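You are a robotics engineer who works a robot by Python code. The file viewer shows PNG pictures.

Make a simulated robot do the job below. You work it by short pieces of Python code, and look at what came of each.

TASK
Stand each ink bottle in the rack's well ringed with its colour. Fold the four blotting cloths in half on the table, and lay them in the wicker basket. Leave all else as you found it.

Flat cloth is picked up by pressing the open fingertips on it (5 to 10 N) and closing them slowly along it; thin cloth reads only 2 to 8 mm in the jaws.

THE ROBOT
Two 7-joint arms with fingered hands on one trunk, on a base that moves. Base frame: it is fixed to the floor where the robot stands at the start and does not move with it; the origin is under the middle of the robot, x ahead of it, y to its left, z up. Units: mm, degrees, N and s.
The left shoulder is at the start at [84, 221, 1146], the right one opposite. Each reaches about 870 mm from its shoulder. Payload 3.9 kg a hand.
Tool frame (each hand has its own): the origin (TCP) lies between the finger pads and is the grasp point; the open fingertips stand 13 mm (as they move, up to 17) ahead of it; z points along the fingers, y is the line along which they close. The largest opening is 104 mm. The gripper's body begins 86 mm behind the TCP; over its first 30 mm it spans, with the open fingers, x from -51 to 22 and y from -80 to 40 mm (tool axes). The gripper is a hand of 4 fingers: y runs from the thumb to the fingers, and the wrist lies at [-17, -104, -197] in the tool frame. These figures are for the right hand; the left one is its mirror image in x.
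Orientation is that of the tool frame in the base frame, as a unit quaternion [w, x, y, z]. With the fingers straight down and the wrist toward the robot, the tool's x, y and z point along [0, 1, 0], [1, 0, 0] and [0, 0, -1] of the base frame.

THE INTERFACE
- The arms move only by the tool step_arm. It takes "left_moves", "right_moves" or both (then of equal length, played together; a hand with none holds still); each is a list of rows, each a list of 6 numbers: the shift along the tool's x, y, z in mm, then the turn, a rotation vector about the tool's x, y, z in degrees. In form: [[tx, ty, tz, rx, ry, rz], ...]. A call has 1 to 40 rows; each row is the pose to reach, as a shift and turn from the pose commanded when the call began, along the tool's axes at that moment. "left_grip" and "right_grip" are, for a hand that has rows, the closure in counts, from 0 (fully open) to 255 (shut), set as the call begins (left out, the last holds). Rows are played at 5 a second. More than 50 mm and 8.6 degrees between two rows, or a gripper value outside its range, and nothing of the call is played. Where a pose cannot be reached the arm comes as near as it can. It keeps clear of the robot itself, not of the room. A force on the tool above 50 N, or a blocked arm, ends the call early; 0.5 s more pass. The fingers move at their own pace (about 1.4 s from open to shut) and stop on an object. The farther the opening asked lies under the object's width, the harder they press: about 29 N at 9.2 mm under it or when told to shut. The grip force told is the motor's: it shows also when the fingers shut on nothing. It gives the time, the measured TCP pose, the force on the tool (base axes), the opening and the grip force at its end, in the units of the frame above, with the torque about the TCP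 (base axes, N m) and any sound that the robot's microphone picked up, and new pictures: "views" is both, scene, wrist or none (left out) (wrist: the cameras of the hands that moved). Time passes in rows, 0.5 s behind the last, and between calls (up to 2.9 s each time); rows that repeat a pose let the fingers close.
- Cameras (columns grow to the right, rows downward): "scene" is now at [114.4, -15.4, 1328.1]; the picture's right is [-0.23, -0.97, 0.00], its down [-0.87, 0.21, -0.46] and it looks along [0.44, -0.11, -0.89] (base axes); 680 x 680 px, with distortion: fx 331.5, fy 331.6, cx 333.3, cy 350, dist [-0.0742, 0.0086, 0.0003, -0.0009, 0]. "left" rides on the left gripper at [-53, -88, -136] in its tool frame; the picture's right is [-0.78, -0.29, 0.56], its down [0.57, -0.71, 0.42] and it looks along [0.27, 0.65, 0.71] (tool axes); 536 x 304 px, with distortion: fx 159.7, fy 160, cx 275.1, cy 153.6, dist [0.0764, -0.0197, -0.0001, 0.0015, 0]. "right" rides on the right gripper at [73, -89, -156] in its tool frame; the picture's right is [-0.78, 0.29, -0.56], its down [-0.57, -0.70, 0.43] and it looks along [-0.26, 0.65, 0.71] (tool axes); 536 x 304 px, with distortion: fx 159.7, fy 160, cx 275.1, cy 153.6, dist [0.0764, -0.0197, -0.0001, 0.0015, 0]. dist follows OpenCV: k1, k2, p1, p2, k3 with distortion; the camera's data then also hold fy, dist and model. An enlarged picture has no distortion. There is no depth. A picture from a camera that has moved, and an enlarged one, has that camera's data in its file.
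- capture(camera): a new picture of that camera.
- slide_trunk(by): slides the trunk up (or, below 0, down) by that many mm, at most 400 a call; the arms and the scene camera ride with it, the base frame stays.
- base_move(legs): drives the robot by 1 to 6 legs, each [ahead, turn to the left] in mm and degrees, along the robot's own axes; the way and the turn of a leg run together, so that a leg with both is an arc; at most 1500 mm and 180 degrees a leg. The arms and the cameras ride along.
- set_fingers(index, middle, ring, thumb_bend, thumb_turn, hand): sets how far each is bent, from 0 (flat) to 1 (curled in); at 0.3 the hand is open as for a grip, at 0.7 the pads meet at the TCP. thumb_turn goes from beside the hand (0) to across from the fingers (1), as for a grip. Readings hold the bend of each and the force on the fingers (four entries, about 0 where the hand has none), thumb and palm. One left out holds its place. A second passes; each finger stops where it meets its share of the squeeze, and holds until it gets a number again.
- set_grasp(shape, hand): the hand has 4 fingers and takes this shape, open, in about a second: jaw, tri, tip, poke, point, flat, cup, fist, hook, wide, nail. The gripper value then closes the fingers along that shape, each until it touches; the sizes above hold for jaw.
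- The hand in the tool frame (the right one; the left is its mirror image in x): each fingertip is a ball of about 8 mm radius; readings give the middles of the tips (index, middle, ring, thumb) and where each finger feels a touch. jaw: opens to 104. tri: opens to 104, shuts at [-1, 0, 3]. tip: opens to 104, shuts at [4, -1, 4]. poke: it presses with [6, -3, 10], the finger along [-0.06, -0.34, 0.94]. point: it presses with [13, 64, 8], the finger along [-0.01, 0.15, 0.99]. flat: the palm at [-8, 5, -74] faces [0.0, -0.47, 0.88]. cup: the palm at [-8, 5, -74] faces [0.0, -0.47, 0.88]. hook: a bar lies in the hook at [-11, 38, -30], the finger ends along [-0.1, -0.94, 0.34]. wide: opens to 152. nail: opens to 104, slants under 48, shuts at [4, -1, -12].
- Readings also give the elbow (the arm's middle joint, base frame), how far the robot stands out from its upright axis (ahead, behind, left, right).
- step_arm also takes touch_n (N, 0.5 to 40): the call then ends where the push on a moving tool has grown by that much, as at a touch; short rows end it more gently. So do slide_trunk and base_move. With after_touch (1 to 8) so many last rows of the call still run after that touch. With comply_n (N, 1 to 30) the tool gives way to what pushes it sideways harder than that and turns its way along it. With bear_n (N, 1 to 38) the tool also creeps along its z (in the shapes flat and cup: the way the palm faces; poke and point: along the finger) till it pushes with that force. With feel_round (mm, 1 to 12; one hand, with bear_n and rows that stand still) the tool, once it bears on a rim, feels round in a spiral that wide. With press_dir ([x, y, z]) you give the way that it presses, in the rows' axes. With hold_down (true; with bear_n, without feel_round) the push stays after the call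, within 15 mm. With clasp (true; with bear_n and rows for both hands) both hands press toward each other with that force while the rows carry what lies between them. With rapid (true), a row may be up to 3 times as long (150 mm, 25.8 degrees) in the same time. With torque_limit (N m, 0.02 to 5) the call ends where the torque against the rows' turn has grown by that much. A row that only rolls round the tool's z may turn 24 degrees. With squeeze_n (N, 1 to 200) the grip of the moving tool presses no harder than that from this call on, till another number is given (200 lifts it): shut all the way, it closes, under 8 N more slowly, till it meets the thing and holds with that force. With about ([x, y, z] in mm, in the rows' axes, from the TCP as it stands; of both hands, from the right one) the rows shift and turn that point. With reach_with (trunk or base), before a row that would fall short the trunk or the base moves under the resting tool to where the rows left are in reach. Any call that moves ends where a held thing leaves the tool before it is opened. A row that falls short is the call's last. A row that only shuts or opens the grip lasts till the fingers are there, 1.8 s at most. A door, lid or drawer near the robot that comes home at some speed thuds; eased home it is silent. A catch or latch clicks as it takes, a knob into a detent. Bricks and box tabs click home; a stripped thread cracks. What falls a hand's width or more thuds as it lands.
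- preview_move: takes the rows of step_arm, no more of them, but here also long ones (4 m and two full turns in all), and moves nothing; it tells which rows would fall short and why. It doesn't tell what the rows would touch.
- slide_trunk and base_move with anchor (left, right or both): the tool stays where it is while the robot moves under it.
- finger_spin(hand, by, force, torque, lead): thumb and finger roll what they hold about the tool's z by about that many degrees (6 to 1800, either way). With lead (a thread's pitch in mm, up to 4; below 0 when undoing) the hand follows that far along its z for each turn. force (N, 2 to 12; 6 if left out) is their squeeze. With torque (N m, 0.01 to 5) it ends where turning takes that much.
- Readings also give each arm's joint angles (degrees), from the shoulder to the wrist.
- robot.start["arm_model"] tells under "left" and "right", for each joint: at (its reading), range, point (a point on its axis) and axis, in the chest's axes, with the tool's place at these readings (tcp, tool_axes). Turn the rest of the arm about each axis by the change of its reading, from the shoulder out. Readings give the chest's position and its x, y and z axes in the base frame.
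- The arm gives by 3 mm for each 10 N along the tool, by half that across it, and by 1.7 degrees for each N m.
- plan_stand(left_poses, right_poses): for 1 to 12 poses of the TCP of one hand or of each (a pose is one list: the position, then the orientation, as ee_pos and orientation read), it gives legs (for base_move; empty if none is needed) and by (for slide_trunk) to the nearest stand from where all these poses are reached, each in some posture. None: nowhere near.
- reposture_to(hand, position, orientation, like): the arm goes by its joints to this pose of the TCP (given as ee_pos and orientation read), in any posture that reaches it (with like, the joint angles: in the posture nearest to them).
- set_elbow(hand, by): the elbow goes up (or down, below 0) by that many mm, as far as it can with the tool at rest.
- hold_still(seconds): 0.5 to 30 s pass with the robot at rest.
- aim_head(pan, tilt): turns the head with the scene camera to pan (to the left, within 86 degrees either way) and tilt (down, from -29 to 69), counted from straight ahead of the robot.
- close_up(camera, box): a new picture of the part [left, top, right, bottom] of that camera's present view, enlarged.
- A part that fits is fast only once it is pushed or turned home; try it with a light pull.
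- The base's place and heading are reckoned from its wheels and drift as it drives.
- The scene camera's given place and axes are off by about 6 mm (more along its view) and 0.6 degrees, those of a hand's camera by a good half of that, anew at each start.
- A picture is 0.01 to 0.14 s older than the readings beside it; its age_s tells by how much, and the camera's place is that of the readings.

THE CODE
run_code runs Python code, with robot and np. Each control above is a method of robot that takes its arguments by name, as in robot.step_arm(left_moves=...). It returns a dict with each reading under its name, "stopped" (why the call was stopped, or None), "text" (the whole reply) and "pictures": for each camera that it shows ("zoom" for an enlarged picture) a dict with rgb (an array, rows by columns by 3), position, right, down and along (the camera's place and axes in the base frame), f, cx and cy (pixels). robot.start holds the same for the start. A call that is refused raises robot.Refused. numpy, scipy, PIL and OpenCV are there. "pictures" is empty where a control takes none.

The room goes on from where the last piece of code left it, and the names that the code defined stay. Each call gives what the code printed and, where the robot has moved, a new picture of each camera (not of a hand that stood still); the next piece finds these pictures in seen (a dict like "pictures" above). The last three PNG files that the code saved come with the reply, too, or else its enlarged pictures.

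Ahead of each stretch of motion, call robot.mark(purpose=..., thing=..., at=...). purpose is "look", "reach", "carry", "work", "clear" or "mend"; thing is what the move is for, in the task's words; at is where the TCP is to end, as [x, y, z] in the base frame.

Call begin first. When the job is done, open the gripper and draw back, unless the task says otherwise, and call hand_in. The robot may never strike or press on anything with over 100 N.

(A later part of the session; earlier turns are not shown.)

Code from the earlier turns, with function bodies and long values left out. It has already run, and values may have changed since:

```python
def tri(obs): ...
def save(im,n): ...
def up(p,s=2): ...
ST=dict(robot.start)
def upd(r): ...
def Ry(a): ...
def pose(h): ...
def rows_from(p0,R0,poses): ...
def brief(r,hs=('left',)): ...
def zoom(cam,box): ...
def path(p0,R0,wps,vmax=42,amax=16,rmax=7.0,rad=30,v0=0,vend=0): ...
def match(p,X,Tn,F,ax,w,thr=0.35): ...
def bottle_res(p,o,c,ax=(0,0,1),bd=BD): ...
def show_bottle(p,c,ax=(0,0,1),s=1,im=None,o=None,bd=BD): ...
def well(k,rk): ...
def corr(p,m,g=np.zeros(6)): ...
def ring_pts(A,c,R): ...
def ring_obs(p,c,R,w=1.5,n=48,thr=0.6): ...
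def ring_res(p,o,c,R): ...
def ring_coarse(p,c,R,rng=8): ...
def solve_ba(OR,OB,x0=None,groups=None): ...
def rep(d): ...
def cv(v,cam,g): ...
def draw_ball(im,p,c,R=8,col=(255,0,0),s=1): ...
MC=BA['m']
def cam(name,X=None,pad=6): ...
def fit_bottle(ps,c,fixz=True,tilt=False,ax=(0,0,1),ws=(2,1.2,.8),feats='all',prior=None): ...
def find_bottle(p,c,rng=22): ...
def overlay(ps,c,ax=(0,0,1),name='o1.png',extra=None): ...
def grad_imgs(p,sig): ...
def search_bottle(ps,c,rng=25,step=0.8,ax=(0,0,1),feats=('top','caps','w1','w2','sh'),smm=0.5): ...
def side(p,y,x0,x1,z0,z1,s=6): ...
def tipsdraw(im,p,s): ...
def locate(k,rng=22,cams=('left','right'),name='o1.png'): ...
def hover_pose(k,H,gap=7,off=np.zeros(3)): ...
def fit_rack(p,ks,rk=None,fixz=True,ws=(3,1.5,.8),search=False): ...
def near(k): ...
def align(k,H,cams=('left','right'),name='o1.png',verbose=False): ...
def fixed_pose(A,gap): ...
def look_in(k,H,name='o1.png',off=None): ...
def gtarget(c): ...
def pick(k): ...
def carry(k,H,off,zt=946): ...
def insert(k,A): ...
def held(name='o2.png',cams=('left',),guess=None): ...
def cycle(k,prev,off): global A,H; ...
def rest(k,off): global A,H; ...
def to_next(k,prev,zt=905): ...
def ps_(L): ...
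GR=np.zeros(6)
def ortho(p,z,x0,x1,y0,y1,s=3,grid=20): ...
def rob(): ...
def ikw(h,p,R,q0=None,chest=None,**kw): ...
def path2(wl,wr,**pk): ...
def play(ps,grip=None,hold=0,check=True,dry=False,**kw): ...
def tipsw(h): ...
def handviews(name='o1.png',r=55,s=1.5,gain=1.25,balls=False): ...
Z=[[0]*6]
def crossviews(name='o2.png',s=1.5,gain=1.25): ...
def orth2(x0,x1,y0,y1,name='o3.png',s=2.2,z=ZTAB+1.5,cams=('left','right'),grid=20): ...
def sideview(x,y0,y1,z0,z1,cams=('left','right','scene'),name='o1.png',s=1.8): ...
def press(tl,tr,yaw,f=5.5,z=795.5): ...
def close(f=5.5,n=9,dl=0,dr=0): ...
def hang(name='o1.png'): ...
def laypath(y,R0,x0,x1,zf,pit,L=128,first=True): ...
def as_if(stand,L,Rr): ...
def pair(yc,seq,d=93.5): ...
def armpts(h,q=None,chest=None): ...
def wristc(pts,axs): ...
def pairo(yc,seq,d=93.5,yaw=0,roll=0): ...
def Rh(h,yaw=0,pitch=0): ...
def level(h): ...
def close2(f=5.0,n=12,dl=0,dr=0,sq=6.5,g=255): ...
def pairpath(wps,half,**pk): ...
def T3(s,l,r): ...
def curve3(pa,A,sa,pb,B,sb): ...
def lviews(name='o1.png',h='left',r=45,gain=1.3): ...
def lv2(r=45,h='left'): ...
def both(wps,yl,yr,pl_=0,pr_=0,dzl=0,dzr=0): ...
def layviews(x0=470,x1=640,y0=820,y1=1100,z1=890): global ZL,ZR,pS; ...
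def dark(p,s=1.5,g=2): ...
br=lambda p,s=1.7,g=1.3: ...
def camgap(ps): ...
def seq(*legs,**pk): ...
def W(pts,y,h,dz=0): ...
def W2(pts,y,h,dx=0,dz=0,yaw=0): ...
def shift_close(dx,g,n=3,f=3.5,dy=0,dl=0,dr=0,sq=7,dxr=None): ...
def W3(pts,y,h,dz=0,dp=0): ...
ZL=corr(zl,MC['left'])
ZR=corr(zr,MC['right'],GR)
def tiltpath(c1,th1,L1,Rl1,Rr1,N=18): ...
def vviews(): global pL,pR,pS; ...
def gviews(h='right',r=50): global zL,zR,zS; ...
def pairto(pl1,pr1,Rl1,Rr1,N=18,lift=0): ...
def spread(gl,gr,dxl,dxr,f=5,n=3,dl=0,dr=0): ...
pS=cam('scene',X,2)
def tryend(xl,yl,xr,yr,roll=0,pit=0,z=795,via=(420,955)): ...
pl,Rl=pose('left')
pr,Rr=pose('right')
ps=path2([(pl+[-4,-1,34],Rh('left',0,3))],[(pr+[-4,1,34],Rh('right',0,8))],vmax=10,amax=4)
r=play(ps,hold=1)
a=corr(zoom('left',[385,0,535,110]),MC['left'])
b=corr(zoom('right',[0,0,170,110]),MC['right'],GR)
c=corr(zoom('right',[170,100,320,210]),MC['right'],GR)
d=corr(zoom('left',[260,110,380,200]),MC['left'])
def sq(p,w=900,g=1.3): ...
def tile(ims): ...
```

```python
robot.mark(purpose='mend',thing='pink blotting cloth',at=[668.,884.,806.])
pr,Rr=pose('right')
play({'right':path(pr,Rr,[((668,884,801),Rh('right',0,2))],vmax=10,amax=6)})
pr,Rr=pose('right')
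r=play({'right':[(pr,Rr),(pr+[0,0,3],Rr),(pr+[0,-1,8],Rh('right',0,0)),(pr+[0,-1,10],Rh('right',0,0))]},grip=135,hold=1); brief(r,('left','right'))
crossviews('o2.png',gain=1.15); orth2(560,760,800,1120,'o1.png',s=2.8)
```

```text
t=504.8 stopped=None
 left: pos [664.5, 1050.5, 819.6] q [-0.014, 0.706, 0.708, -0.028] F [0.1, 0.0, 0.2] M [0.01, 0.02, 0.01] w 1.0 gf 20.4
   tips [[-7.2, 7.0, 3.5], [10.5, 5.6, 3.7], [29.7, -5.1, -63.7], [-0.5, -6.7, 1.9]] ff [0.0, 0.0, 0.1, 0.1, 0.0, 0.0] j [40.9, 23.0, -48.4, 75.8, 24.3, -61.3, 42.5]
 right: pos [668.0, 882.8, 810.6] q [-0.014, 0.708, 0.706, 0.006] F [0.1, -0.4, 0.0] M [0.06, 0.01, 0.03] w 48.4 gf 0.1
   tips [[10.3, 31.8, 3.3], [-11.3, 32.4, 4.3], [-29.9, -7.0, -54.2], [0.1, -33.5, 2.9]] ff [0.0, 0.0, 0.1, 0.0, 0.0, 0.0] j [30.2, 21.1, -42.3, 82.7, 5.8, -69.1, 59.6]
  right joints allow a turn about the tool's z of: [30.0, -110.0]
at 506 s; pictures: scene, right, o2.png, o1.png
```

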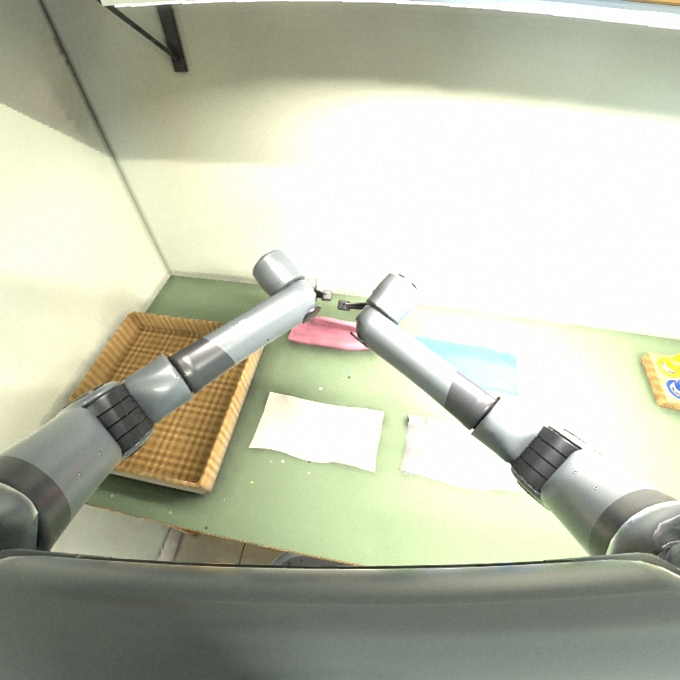

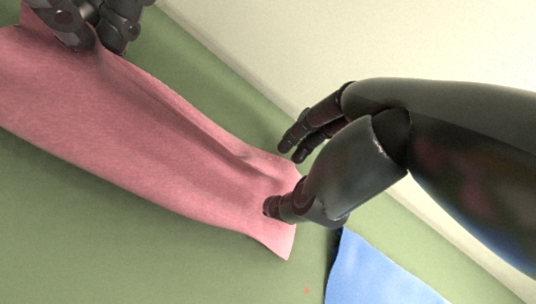

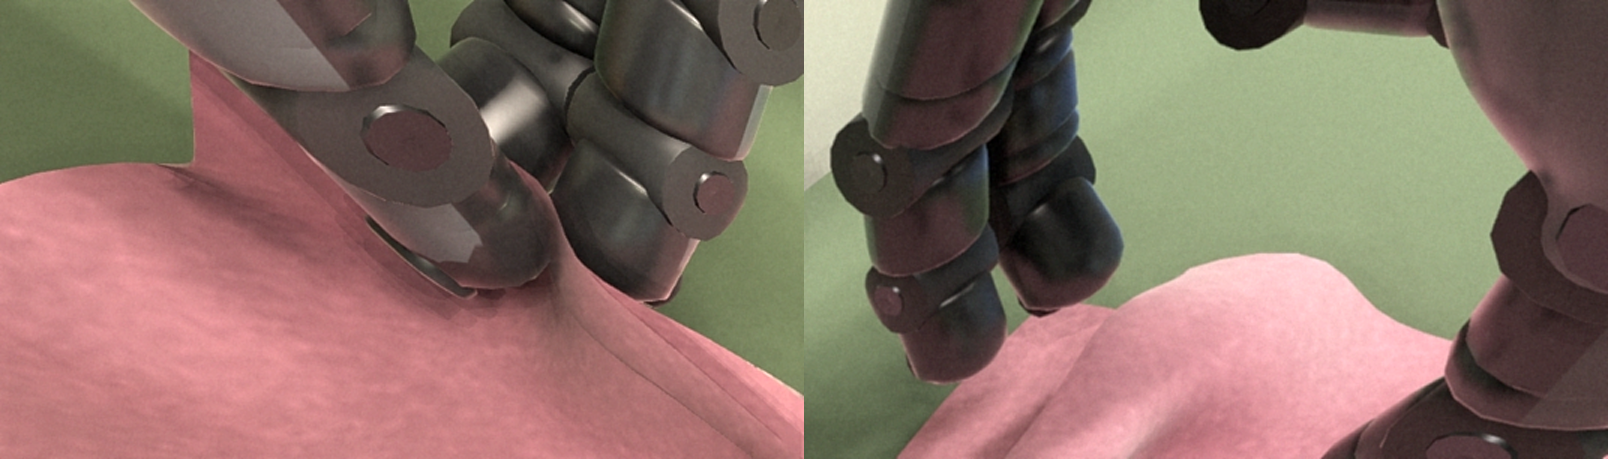

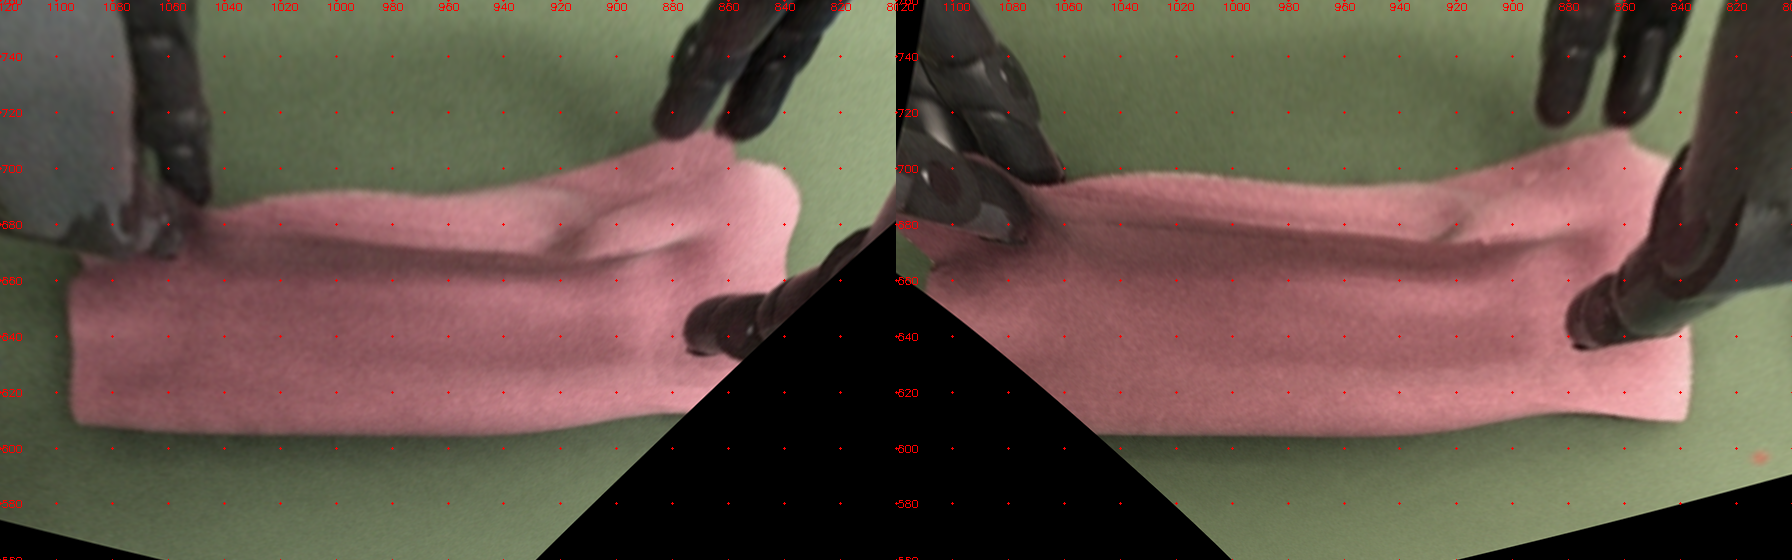

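```python
robot.mark(purpose='mend',thing='pink blotting cloth',at=[644.,880.,791.])
RR=Rh('right',0,0.2)
play({'right':path(*pose('right'),[((669,880,795),RR)],vmax=12,amax=8)})
r=upd(robot.step_arm(right_moves=Z*4,bear_n=6)); print(level('right'),ST['right_ft_force'],tipsw('right').round())
pl,Rl=pose('left'); pr,Rr=pose('right')
n=5
r=upd(robot.step_arm(right_moves=rows_from(pr,Rr,[(pr+np.array([-11,0,0])*min(1,(i+1)/4),Rr) for i in range(n)]),bear_n=6,right_grip=180,squeeze_n=5))
print(ST['stopped'],level('right'),ST['right_ft_force'],tipsw('right').round(),ST['left_gripper_force'],ST['left_fingertips'])
crossviews('o2.png',gain=1.15); orth2(560,760,800,1120,'o1.png',s=2.8)
```

```text
-19.0 [-0.3, -1.5, 7.7] [[701. 891. 790.]
 [701. 869. 788.]
 [636. 880. 789.]]
None -21.1 [-0.2, -0.9, 5.1] [[677. 890. 789.]
 [679. 870. 788.]
 [637. 880. 790.]] 19.9 [[-7.2, 7.0, 3.5], [10.5, 5.6, 3.7], [29.7, -5.1, -63.7], [-0.5, -6.7, 1.9]]
at 510 s; pictures: scene, right, o2.png, o1.png
```

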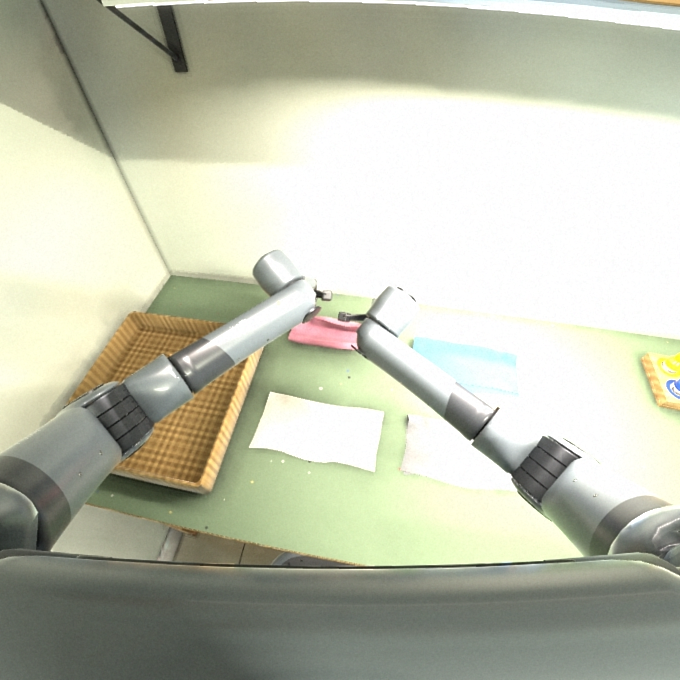

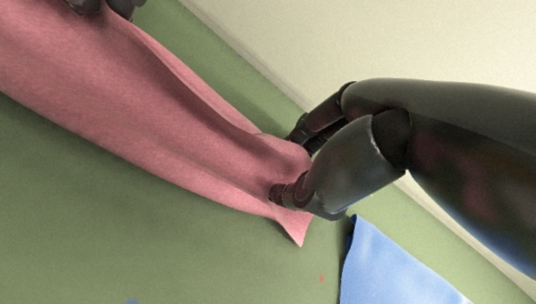

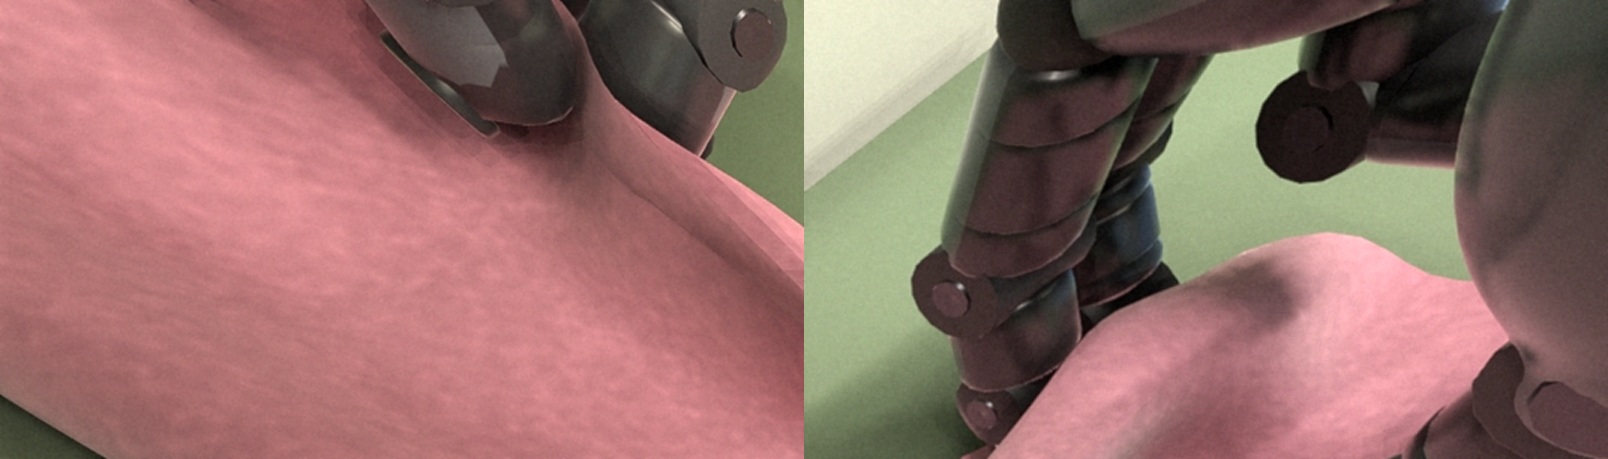

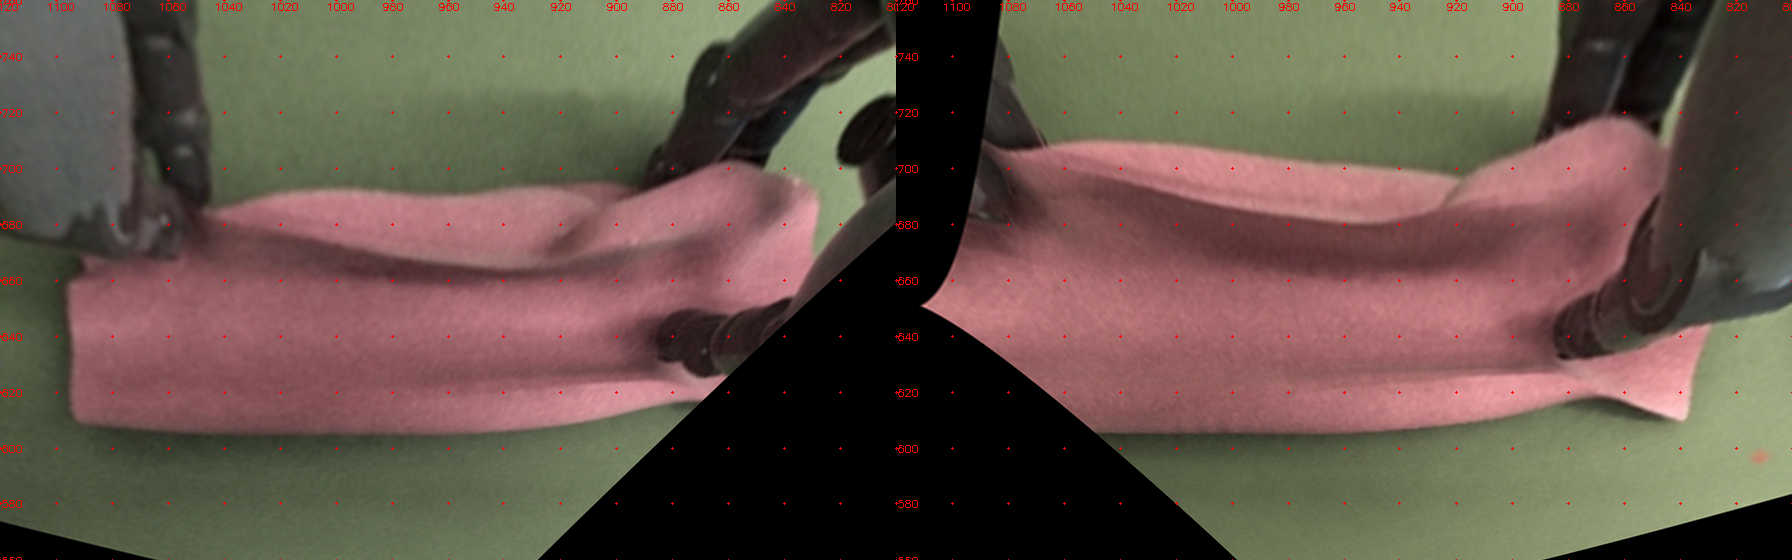

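```python
pr,Rr=pose('right'); n=6
r=upd(robot.step_arm(right_moves=rows_from(pr,Rr,[(pr+np.array([-11,0,0])*min(1,(i+1)/4),Ry(0.4)@Rr) for i in range(n)]),bear_n=6,right_grip=255,squeeze_n=7))
print(ST['stopped'],level('right'),ST['right_ft_force'],ST['right_fingertips'])
r=upd(robot.step_arm(right_moves=Z*2,bear_n=4,right_grip=255,squeeze_n=20)); print(ST['right_fingertips'])
robot.mark(purpose='carry',thing='pink blotting cloth',at=[640.,1050.,880.])
ps=path2([((655,1050,845),Rh('left',0,3),15),((640,1050,880),Rh('left',0,5))],[((644,882,825),Rh('right',0,5),15),((636,884,876),Rh('right',0,11))],vmax=14,amax=4)
print(camgap(ps),np.round([np.linalg.norm(a[0]-b[0]) for a,b in zip(ps['left'],ps['right'])]))
r=play(ps,hold=1); brief(r,('left','right'))
layviews(590,700,830,1100,880)
```

```text
None -1.7 [3.3, -0.3, 5.8] [[7.6, 11.0, 2.5], [-10.4, 12.2, 2.7], [-30.3, -5.1, -64.0], [0.3, -8.8, 0.9]]
[[8.3, 8.7, 3.9], [-11.1, 8.1, 2.4], [-30.3, -5.1, -64.0], [0.5, -6.6, 0.1]]
49 [172. 172. 171. 170. 169. 168. 167. 166. 166. 166.]
t=515.4 stopped=None
 left: pos [640.3, 1050.2, 879.4] q [-0.026, 0.708, 0.705, -0.041] F [0.1, 0.0, 0.1] M [0.02, 0.02, 0.0] w 1.0 gf 20.0
   tips [[-7.2, 7.0, 3.5], [10.5, 5.6, 3.7], [29.7, -5.1, -63.7], [-0.5, -6.7, 1.9]] ff [0.0, 0.0, 0.0, 0.0, 0.0, 0.0] j [40.4, 27.0, -44.5, 88.5, 27.6, -72.8, 42.2]
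 right: pos [635.7, 883.2, 872.5] q [-0.079, 0.704, 0.703, -0.064] F [0.3, -0.4, -0.1] M [0.06, 0.04, 0.01] w 0.0 gf 19.7
   tips [[7.4, 8.2, 4.2], [-10.6, 5.6, 2.8], [-30.3, -5.1, -64.0], [-0.9, -6.5, 0.8]] ff [0.0, 0.1, 0.1, 0.1, 0.0, 0.1] j [33.2, 20.4, -35.9, 91.3, 16.9, -88.0, 53.3]
  left joints allow a turn about the tool's z of: [90.0, -20.0]
  right joints allow a turn about the tool's z of: [20.0, -120.0]
at 516 s; pictures: scene, right, left, o3.png, o1.png, o2.png
```

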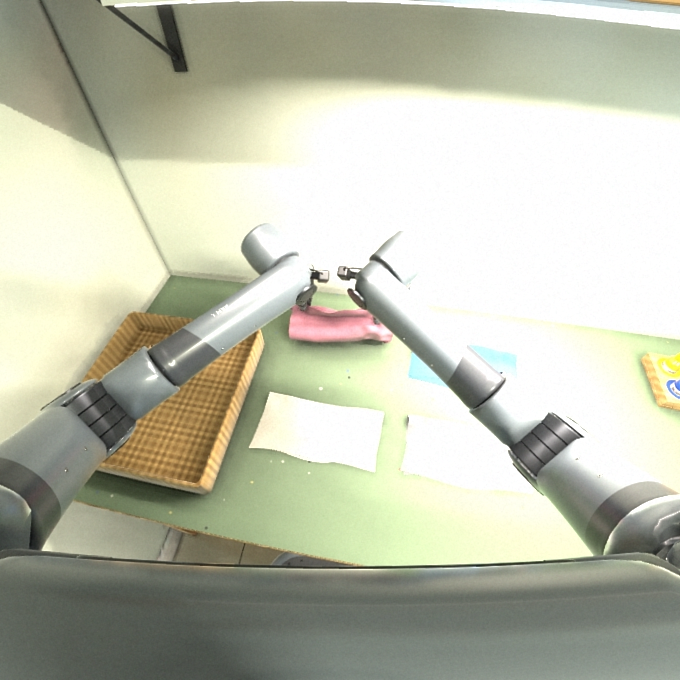

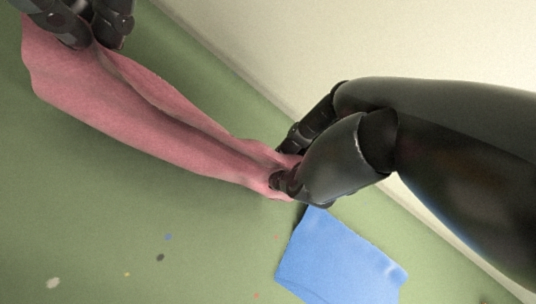

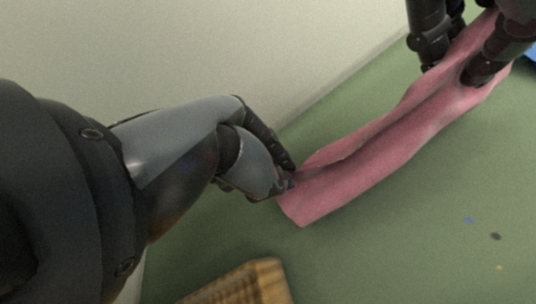

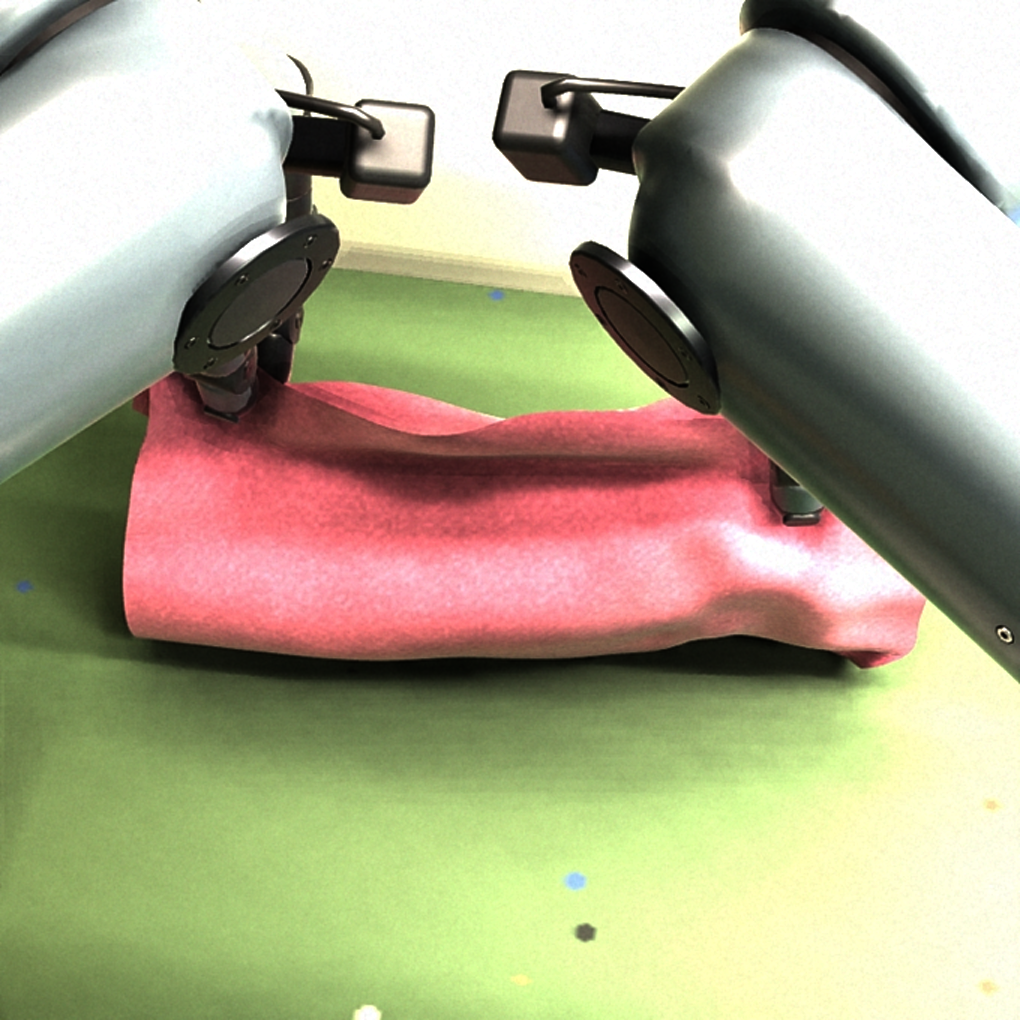

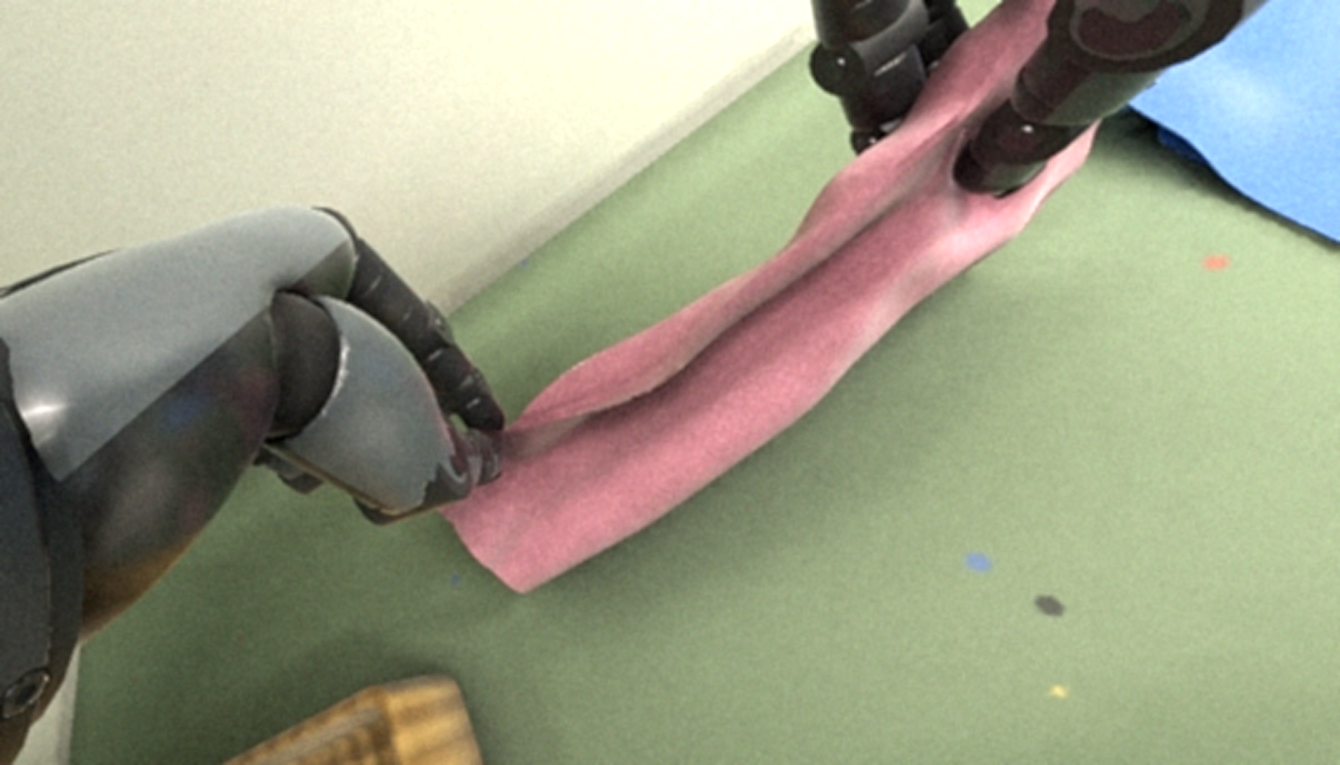

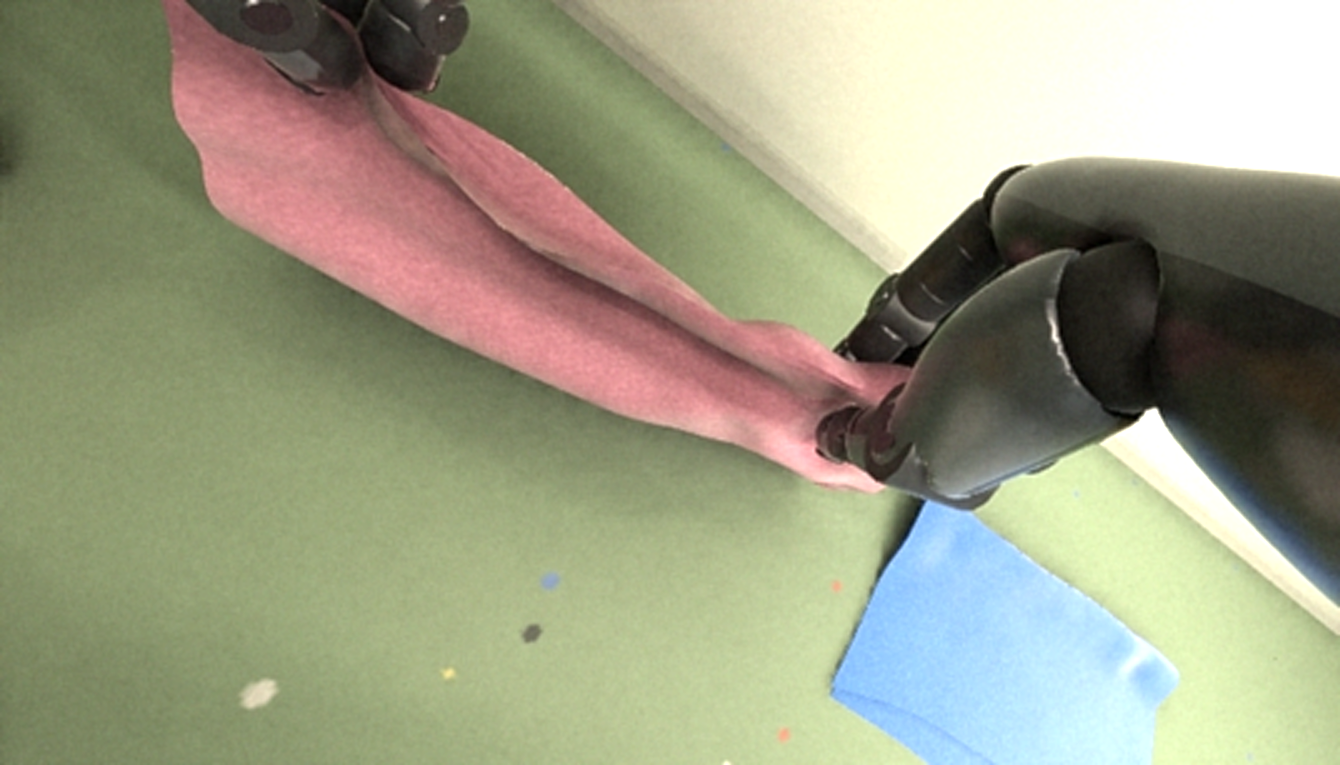

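```python
robot.mark(purpose='carry',thing='pink blotting cloth',at=[560.,1085.,965.])
ps=path2([((625,1052,940),Rh('left',0,5),30),((560,1085,965),Rh('left',0,8))],[((621,885,936),Rh('right',0,11),30),((556,918,961),Rh('right',0,14))],vmax=22,amax=6)
print(camgap(ps),np.round([np.linalg.norm(a[0]-b[0]) for a,b in zip(ps['left'],ps['right'])]))
r=play(ps,hold=1); brief(r,('left','right')); print(ST['left_elbow'],ST['right_elbow'])
layviews(520,620,860,1140,965)
```

```text
54 [167. 167. 167. 167. 168. 168. 167. 167. 167. 167.]
t=518.3 stopped=None
 left: pos [560.0, 1084.6, 965.5] q [-0.043, 0.704, 0.707, -0.057] F [-0.1, -0.1, 0.3] M [0.03, 0.01, 0.01] w 1.0 gf 20.0
   tips [[-7.2, 7.0, 3.5], [10.5, 5.6, 3.7], [29.7, -5.1, -63.7], [-0.5, -6.7, 1.9]] ff [0.0, 0.1, 0.0, 0.0, 0.0, 0.1] j [34.6, 37.7, -35.4, 113.4, 35.0, -90.2, 43.9]
 right: pos [555.7, 917.8, 961.4] q [-0.098, 0.704, 0.699, -0.079] F [0.5, -0.6, -0.2] M [0.08, 0.06, 0.03] w 0.0 gf 19.8
   tips [[7.4, 8.2, 4.2], [-10.6, 5.6, 2.8], [-30.3, -5.1, -64.0], [-0.9, -6.5, 0.8]] ff [0.0, 0.0, 0.0, 0.1, 0.0, 0.0] j [34.2, 17.0, -35.5, 108.7, 18.1, -109.0, 59.4]
  left joints allow a turn about the tool's z of: [200.0, -20.0]
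  right joints allow a turn about the tool's z of: [10.0, -180.0]
[209.0, 1280.0, 1046.9] [321.1, 652.9, 1004.9]
at 519 s; pictures: scene, right, left, o3.png, o1.png, o2.png
```

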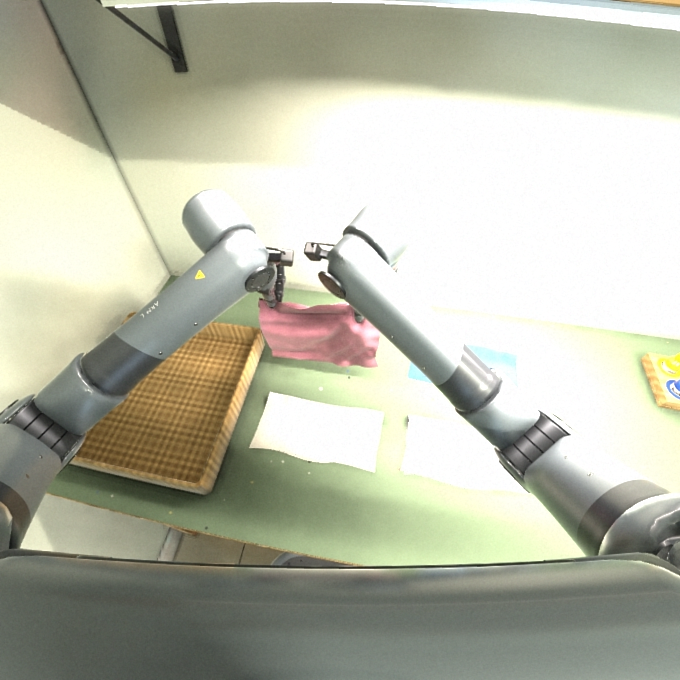

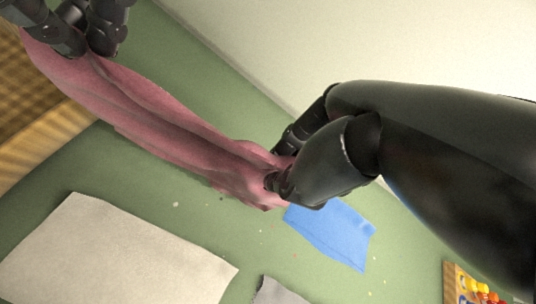

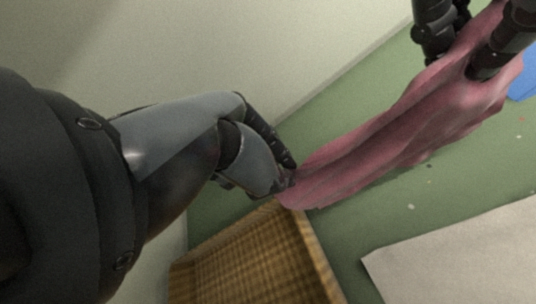

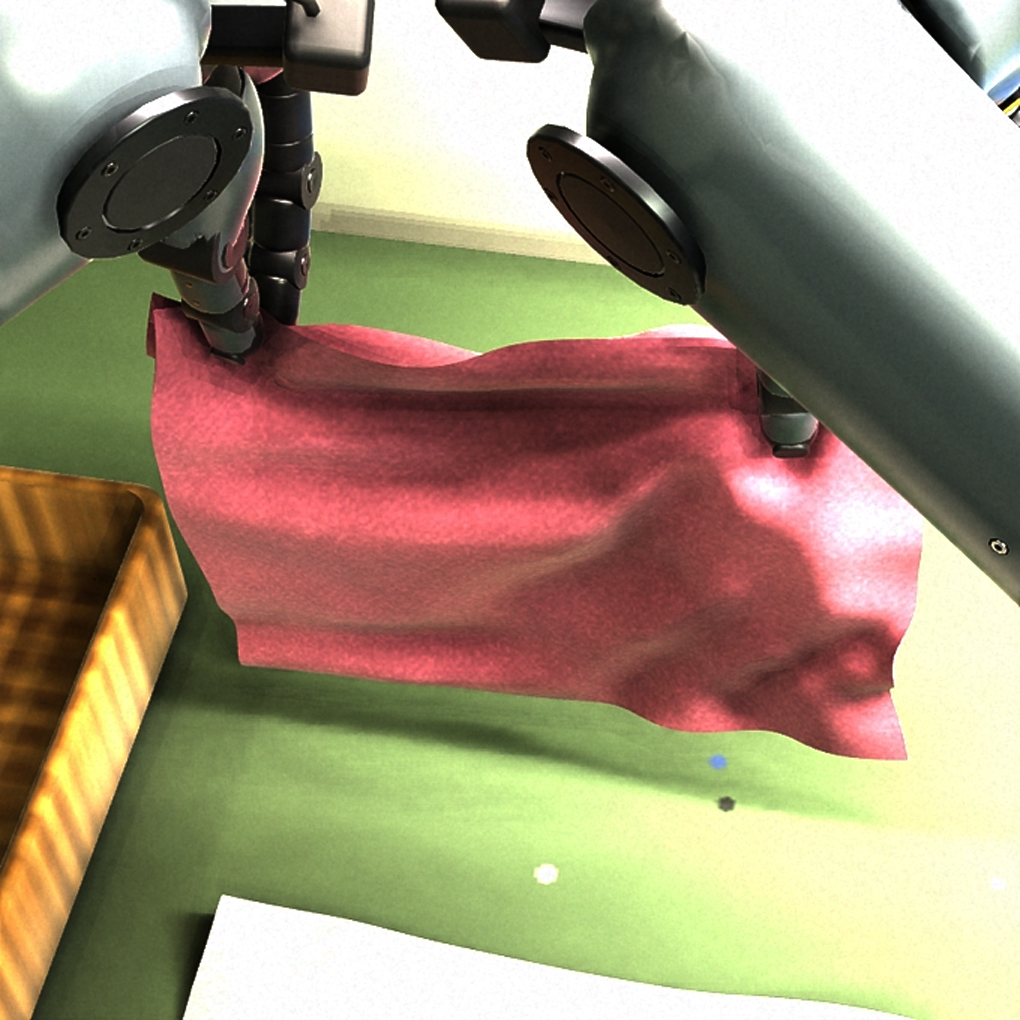

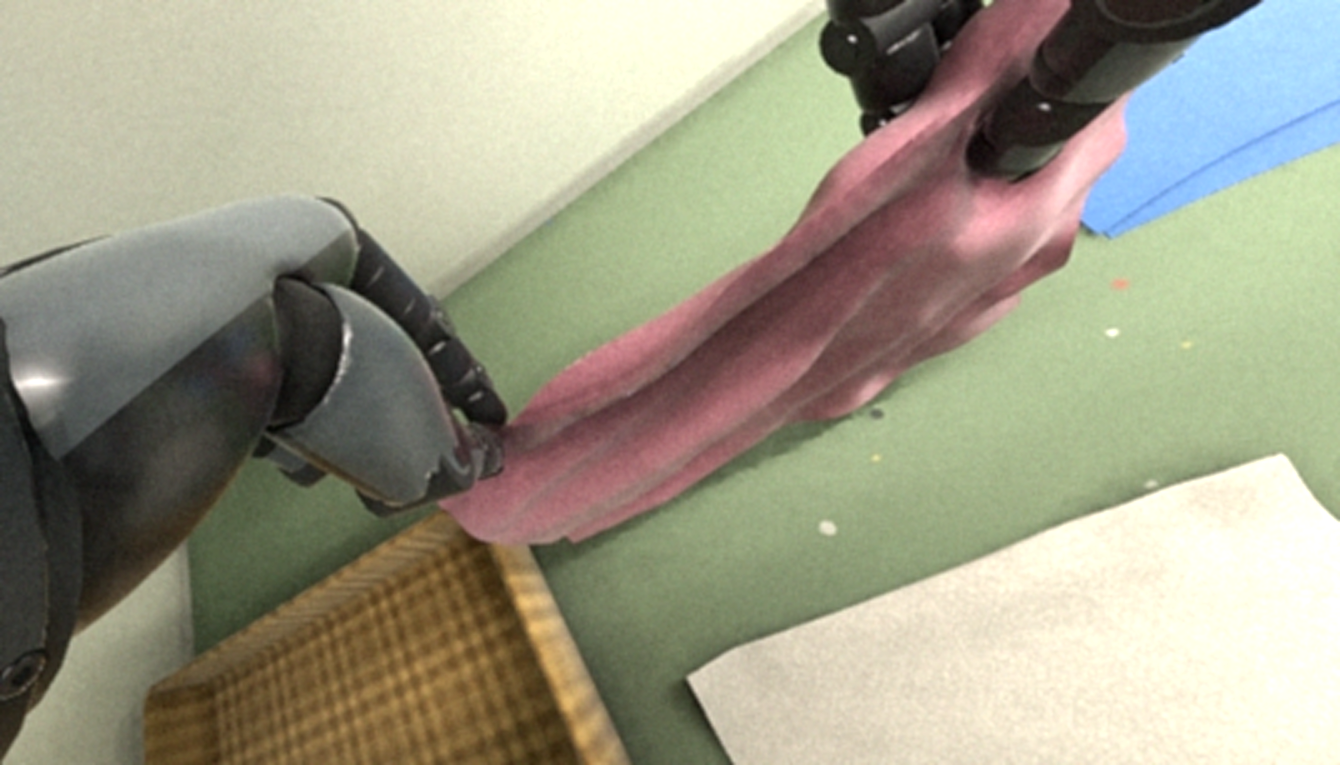

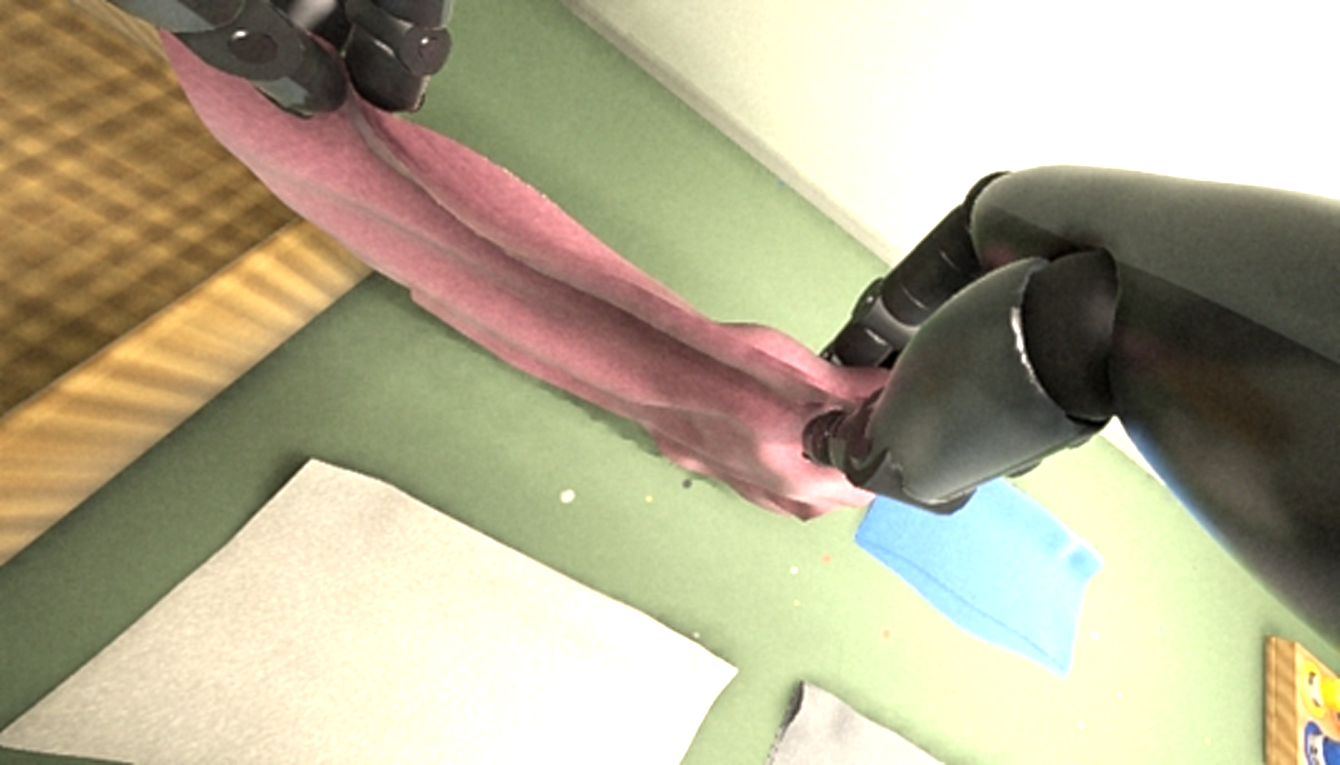

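```python
print('low L',tri([(pS,241/1.5,665/1.5),(ZL,570/2.5,541/2.5),(ZR,412/2.5,300/2.5)]))
print('low R',tri([(pS,907/1.5,760/1.5),(ZL,1018/2.5,305/2.5)]))
print('kink R',tri([(pS,893/1.5,687/1.5),(ZL,1068/2.5,265/2.5),(ZR,805/2.5,520/2.5)]))
print('wave',tri([(pS,690/1.5,732/1.5),(ZL,850/2.5,417/2.5),(ZR,668/2.5,462/2.5)]))
X=np.array([(x,y,z) for x in (540,590) for y in (1060,1130) for z in (900,985)],float)
sL=cam('scene',X,0); save(np.clip(up(sL,1.3)*1.1,0,255).astype(np.uint8),'o3.png')
b=corr(zoom('right',[20,10,190,130]),MC['right'],GR); a=corr(zoom('left',[385,0,535,130]),MC['left'])
save(tile([sq(a,g=1.5),sq(b,g=1.6)]),'o1.png')
```

```text
low L (array([ 542.26, 1104.51,  805.45]), [1.1, 2.0, 1.6])
low R (array([537.34, 865.76, 816.21]), [2.0, 2.0])
kink R (array([534.23, 872.95, 864.66]), [4.4, 1.6, 2.9])
wave (array([532.42, 944.57, 814.58]), [4.3, 3.6, 0.9])
at 520 s; pictures: o3.png, o1.png
```

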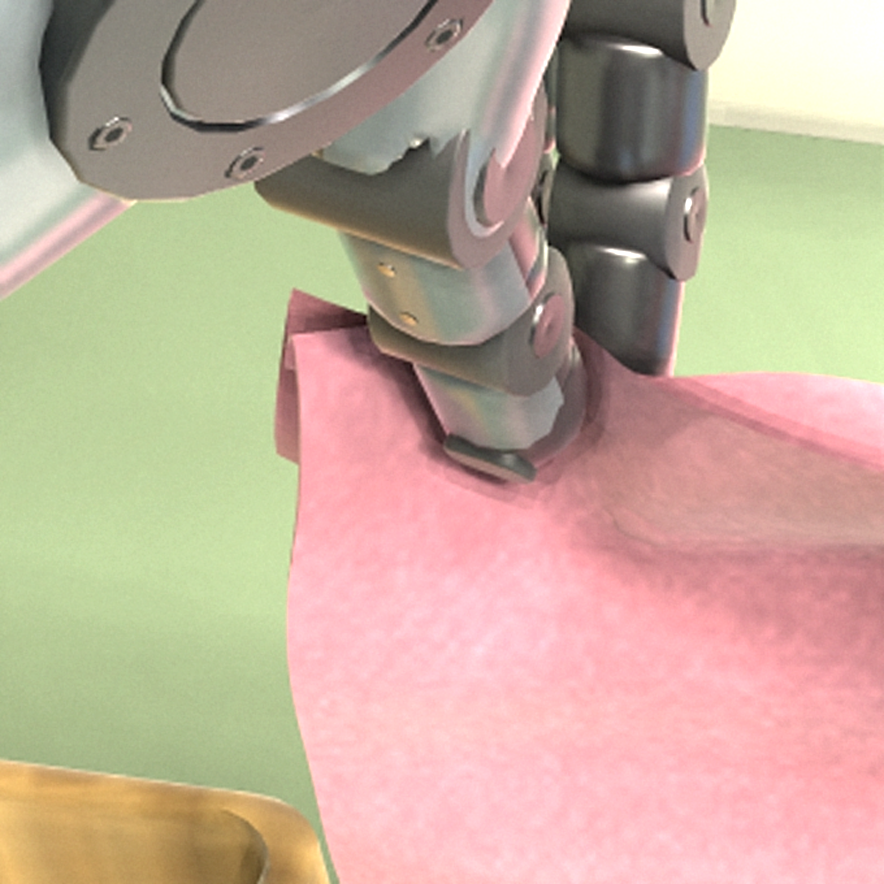

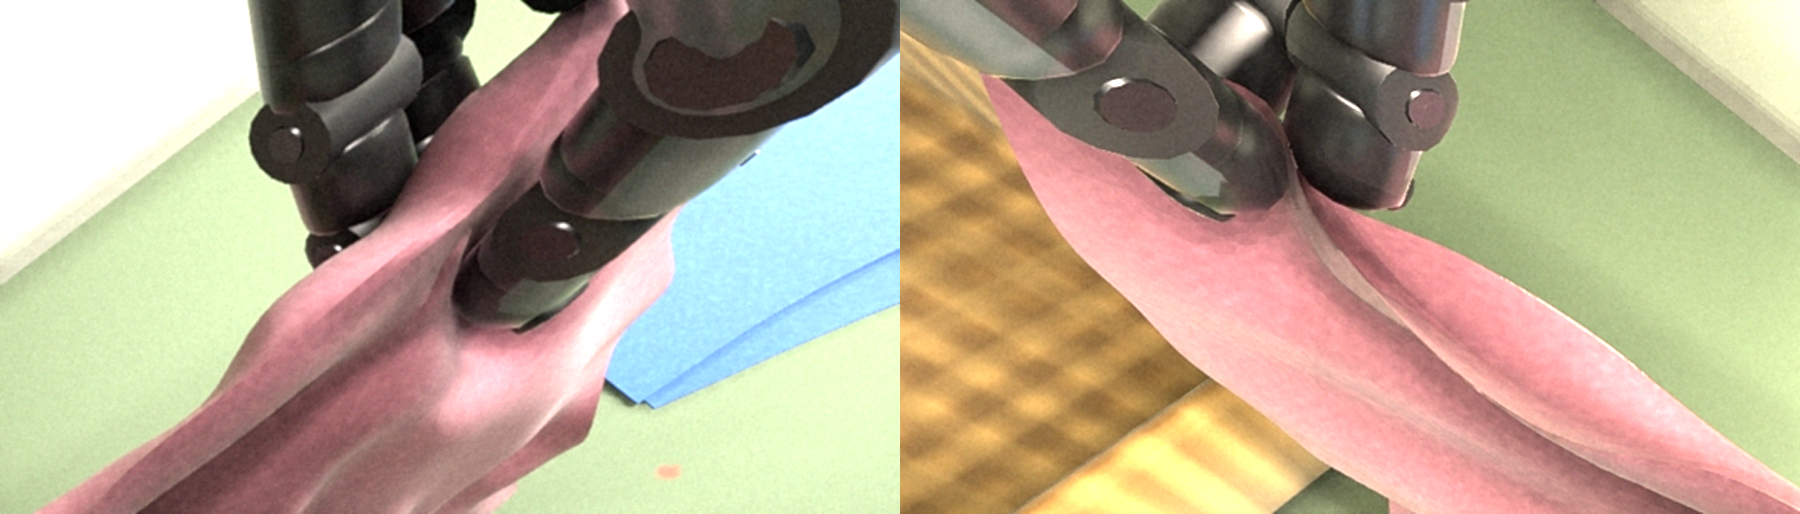

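```python
robot.mark(purpose='mend',thing='pink blotting cloth',at=[648.,1058.,803.])
yl,yr=1058.,891.
A_l=[((503,yl,952),Rh('left',0,8))]; A_r=[((501,yr,941),Rh('right',0,14))]
B_l=[((535,yl,925),Rh('left',0,8),20),((595,yl,866),Rh('left',0,8),30),((640,yl,828),Rh('left',0,4))]
B_r=[((531,yr,914),Rh('right',0,14),20),((586,yr,859),Rh('right',0,14),30),((628,yr,824),Rh('right',0,11))]
ps=seq((A_l,A_r),(B_l,B_r),vmax=17,amax=5,rmax=3)
print(len(ps['left']),camgap(ps))
r=play(ps,hold=1); brief(r,('left','right'))
layviews(470,680,830,1100,830)
```

```text
23 53
t=525.3 stopped=None
 left: pos [639.7, 1057.4, 827.0] q [-0.02, 0.706, 0.707, -0.037] F [-0.1, 0.1, 0.3] M [0.0, 0.02, 0.01] w 1.0 gf 20.3
   tips [[-7.2, 7.0, 3.5], [10.4, 6.3, 2.5], [29.7, -5.1, -63.7], [-0.5, -6.7, 1.9]] ff [0.0, 0.1, 0.1, 0.0, 0.0, 0.0] j [37.6, 26.4, -47.4, 83.4, 24.8, -64.9, 43.1]
 right: pos [628.8, 892.0, 823.6] q [-0.08, 0.705, 0.702, -0.06] F [0.2, -0.6, -0.1] M [0.08, 0.02, 0.02] w 0.0 gf 19.4
   tips [[7.4, 8.2, 4.2], [-10.6, 5.6, 2.8], [-30.3, -5.1, -64.0], [-0.9, -6.5, 0.8]] ff [0.0, 0.1, 0.0, 0.1, 0.0, 0.0] j [30.9, 19.6, -39.8, 87.0, 14.7, -81.2, 55.9]
  left joints allow a turn about the tool's z of: [80.0, -20.0]
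  right joints allow a turn about the tool's z of: [20.0, -110.0]
at 526 s; pictures: scene, right, left, o3.png, o1.png, o2.png
```

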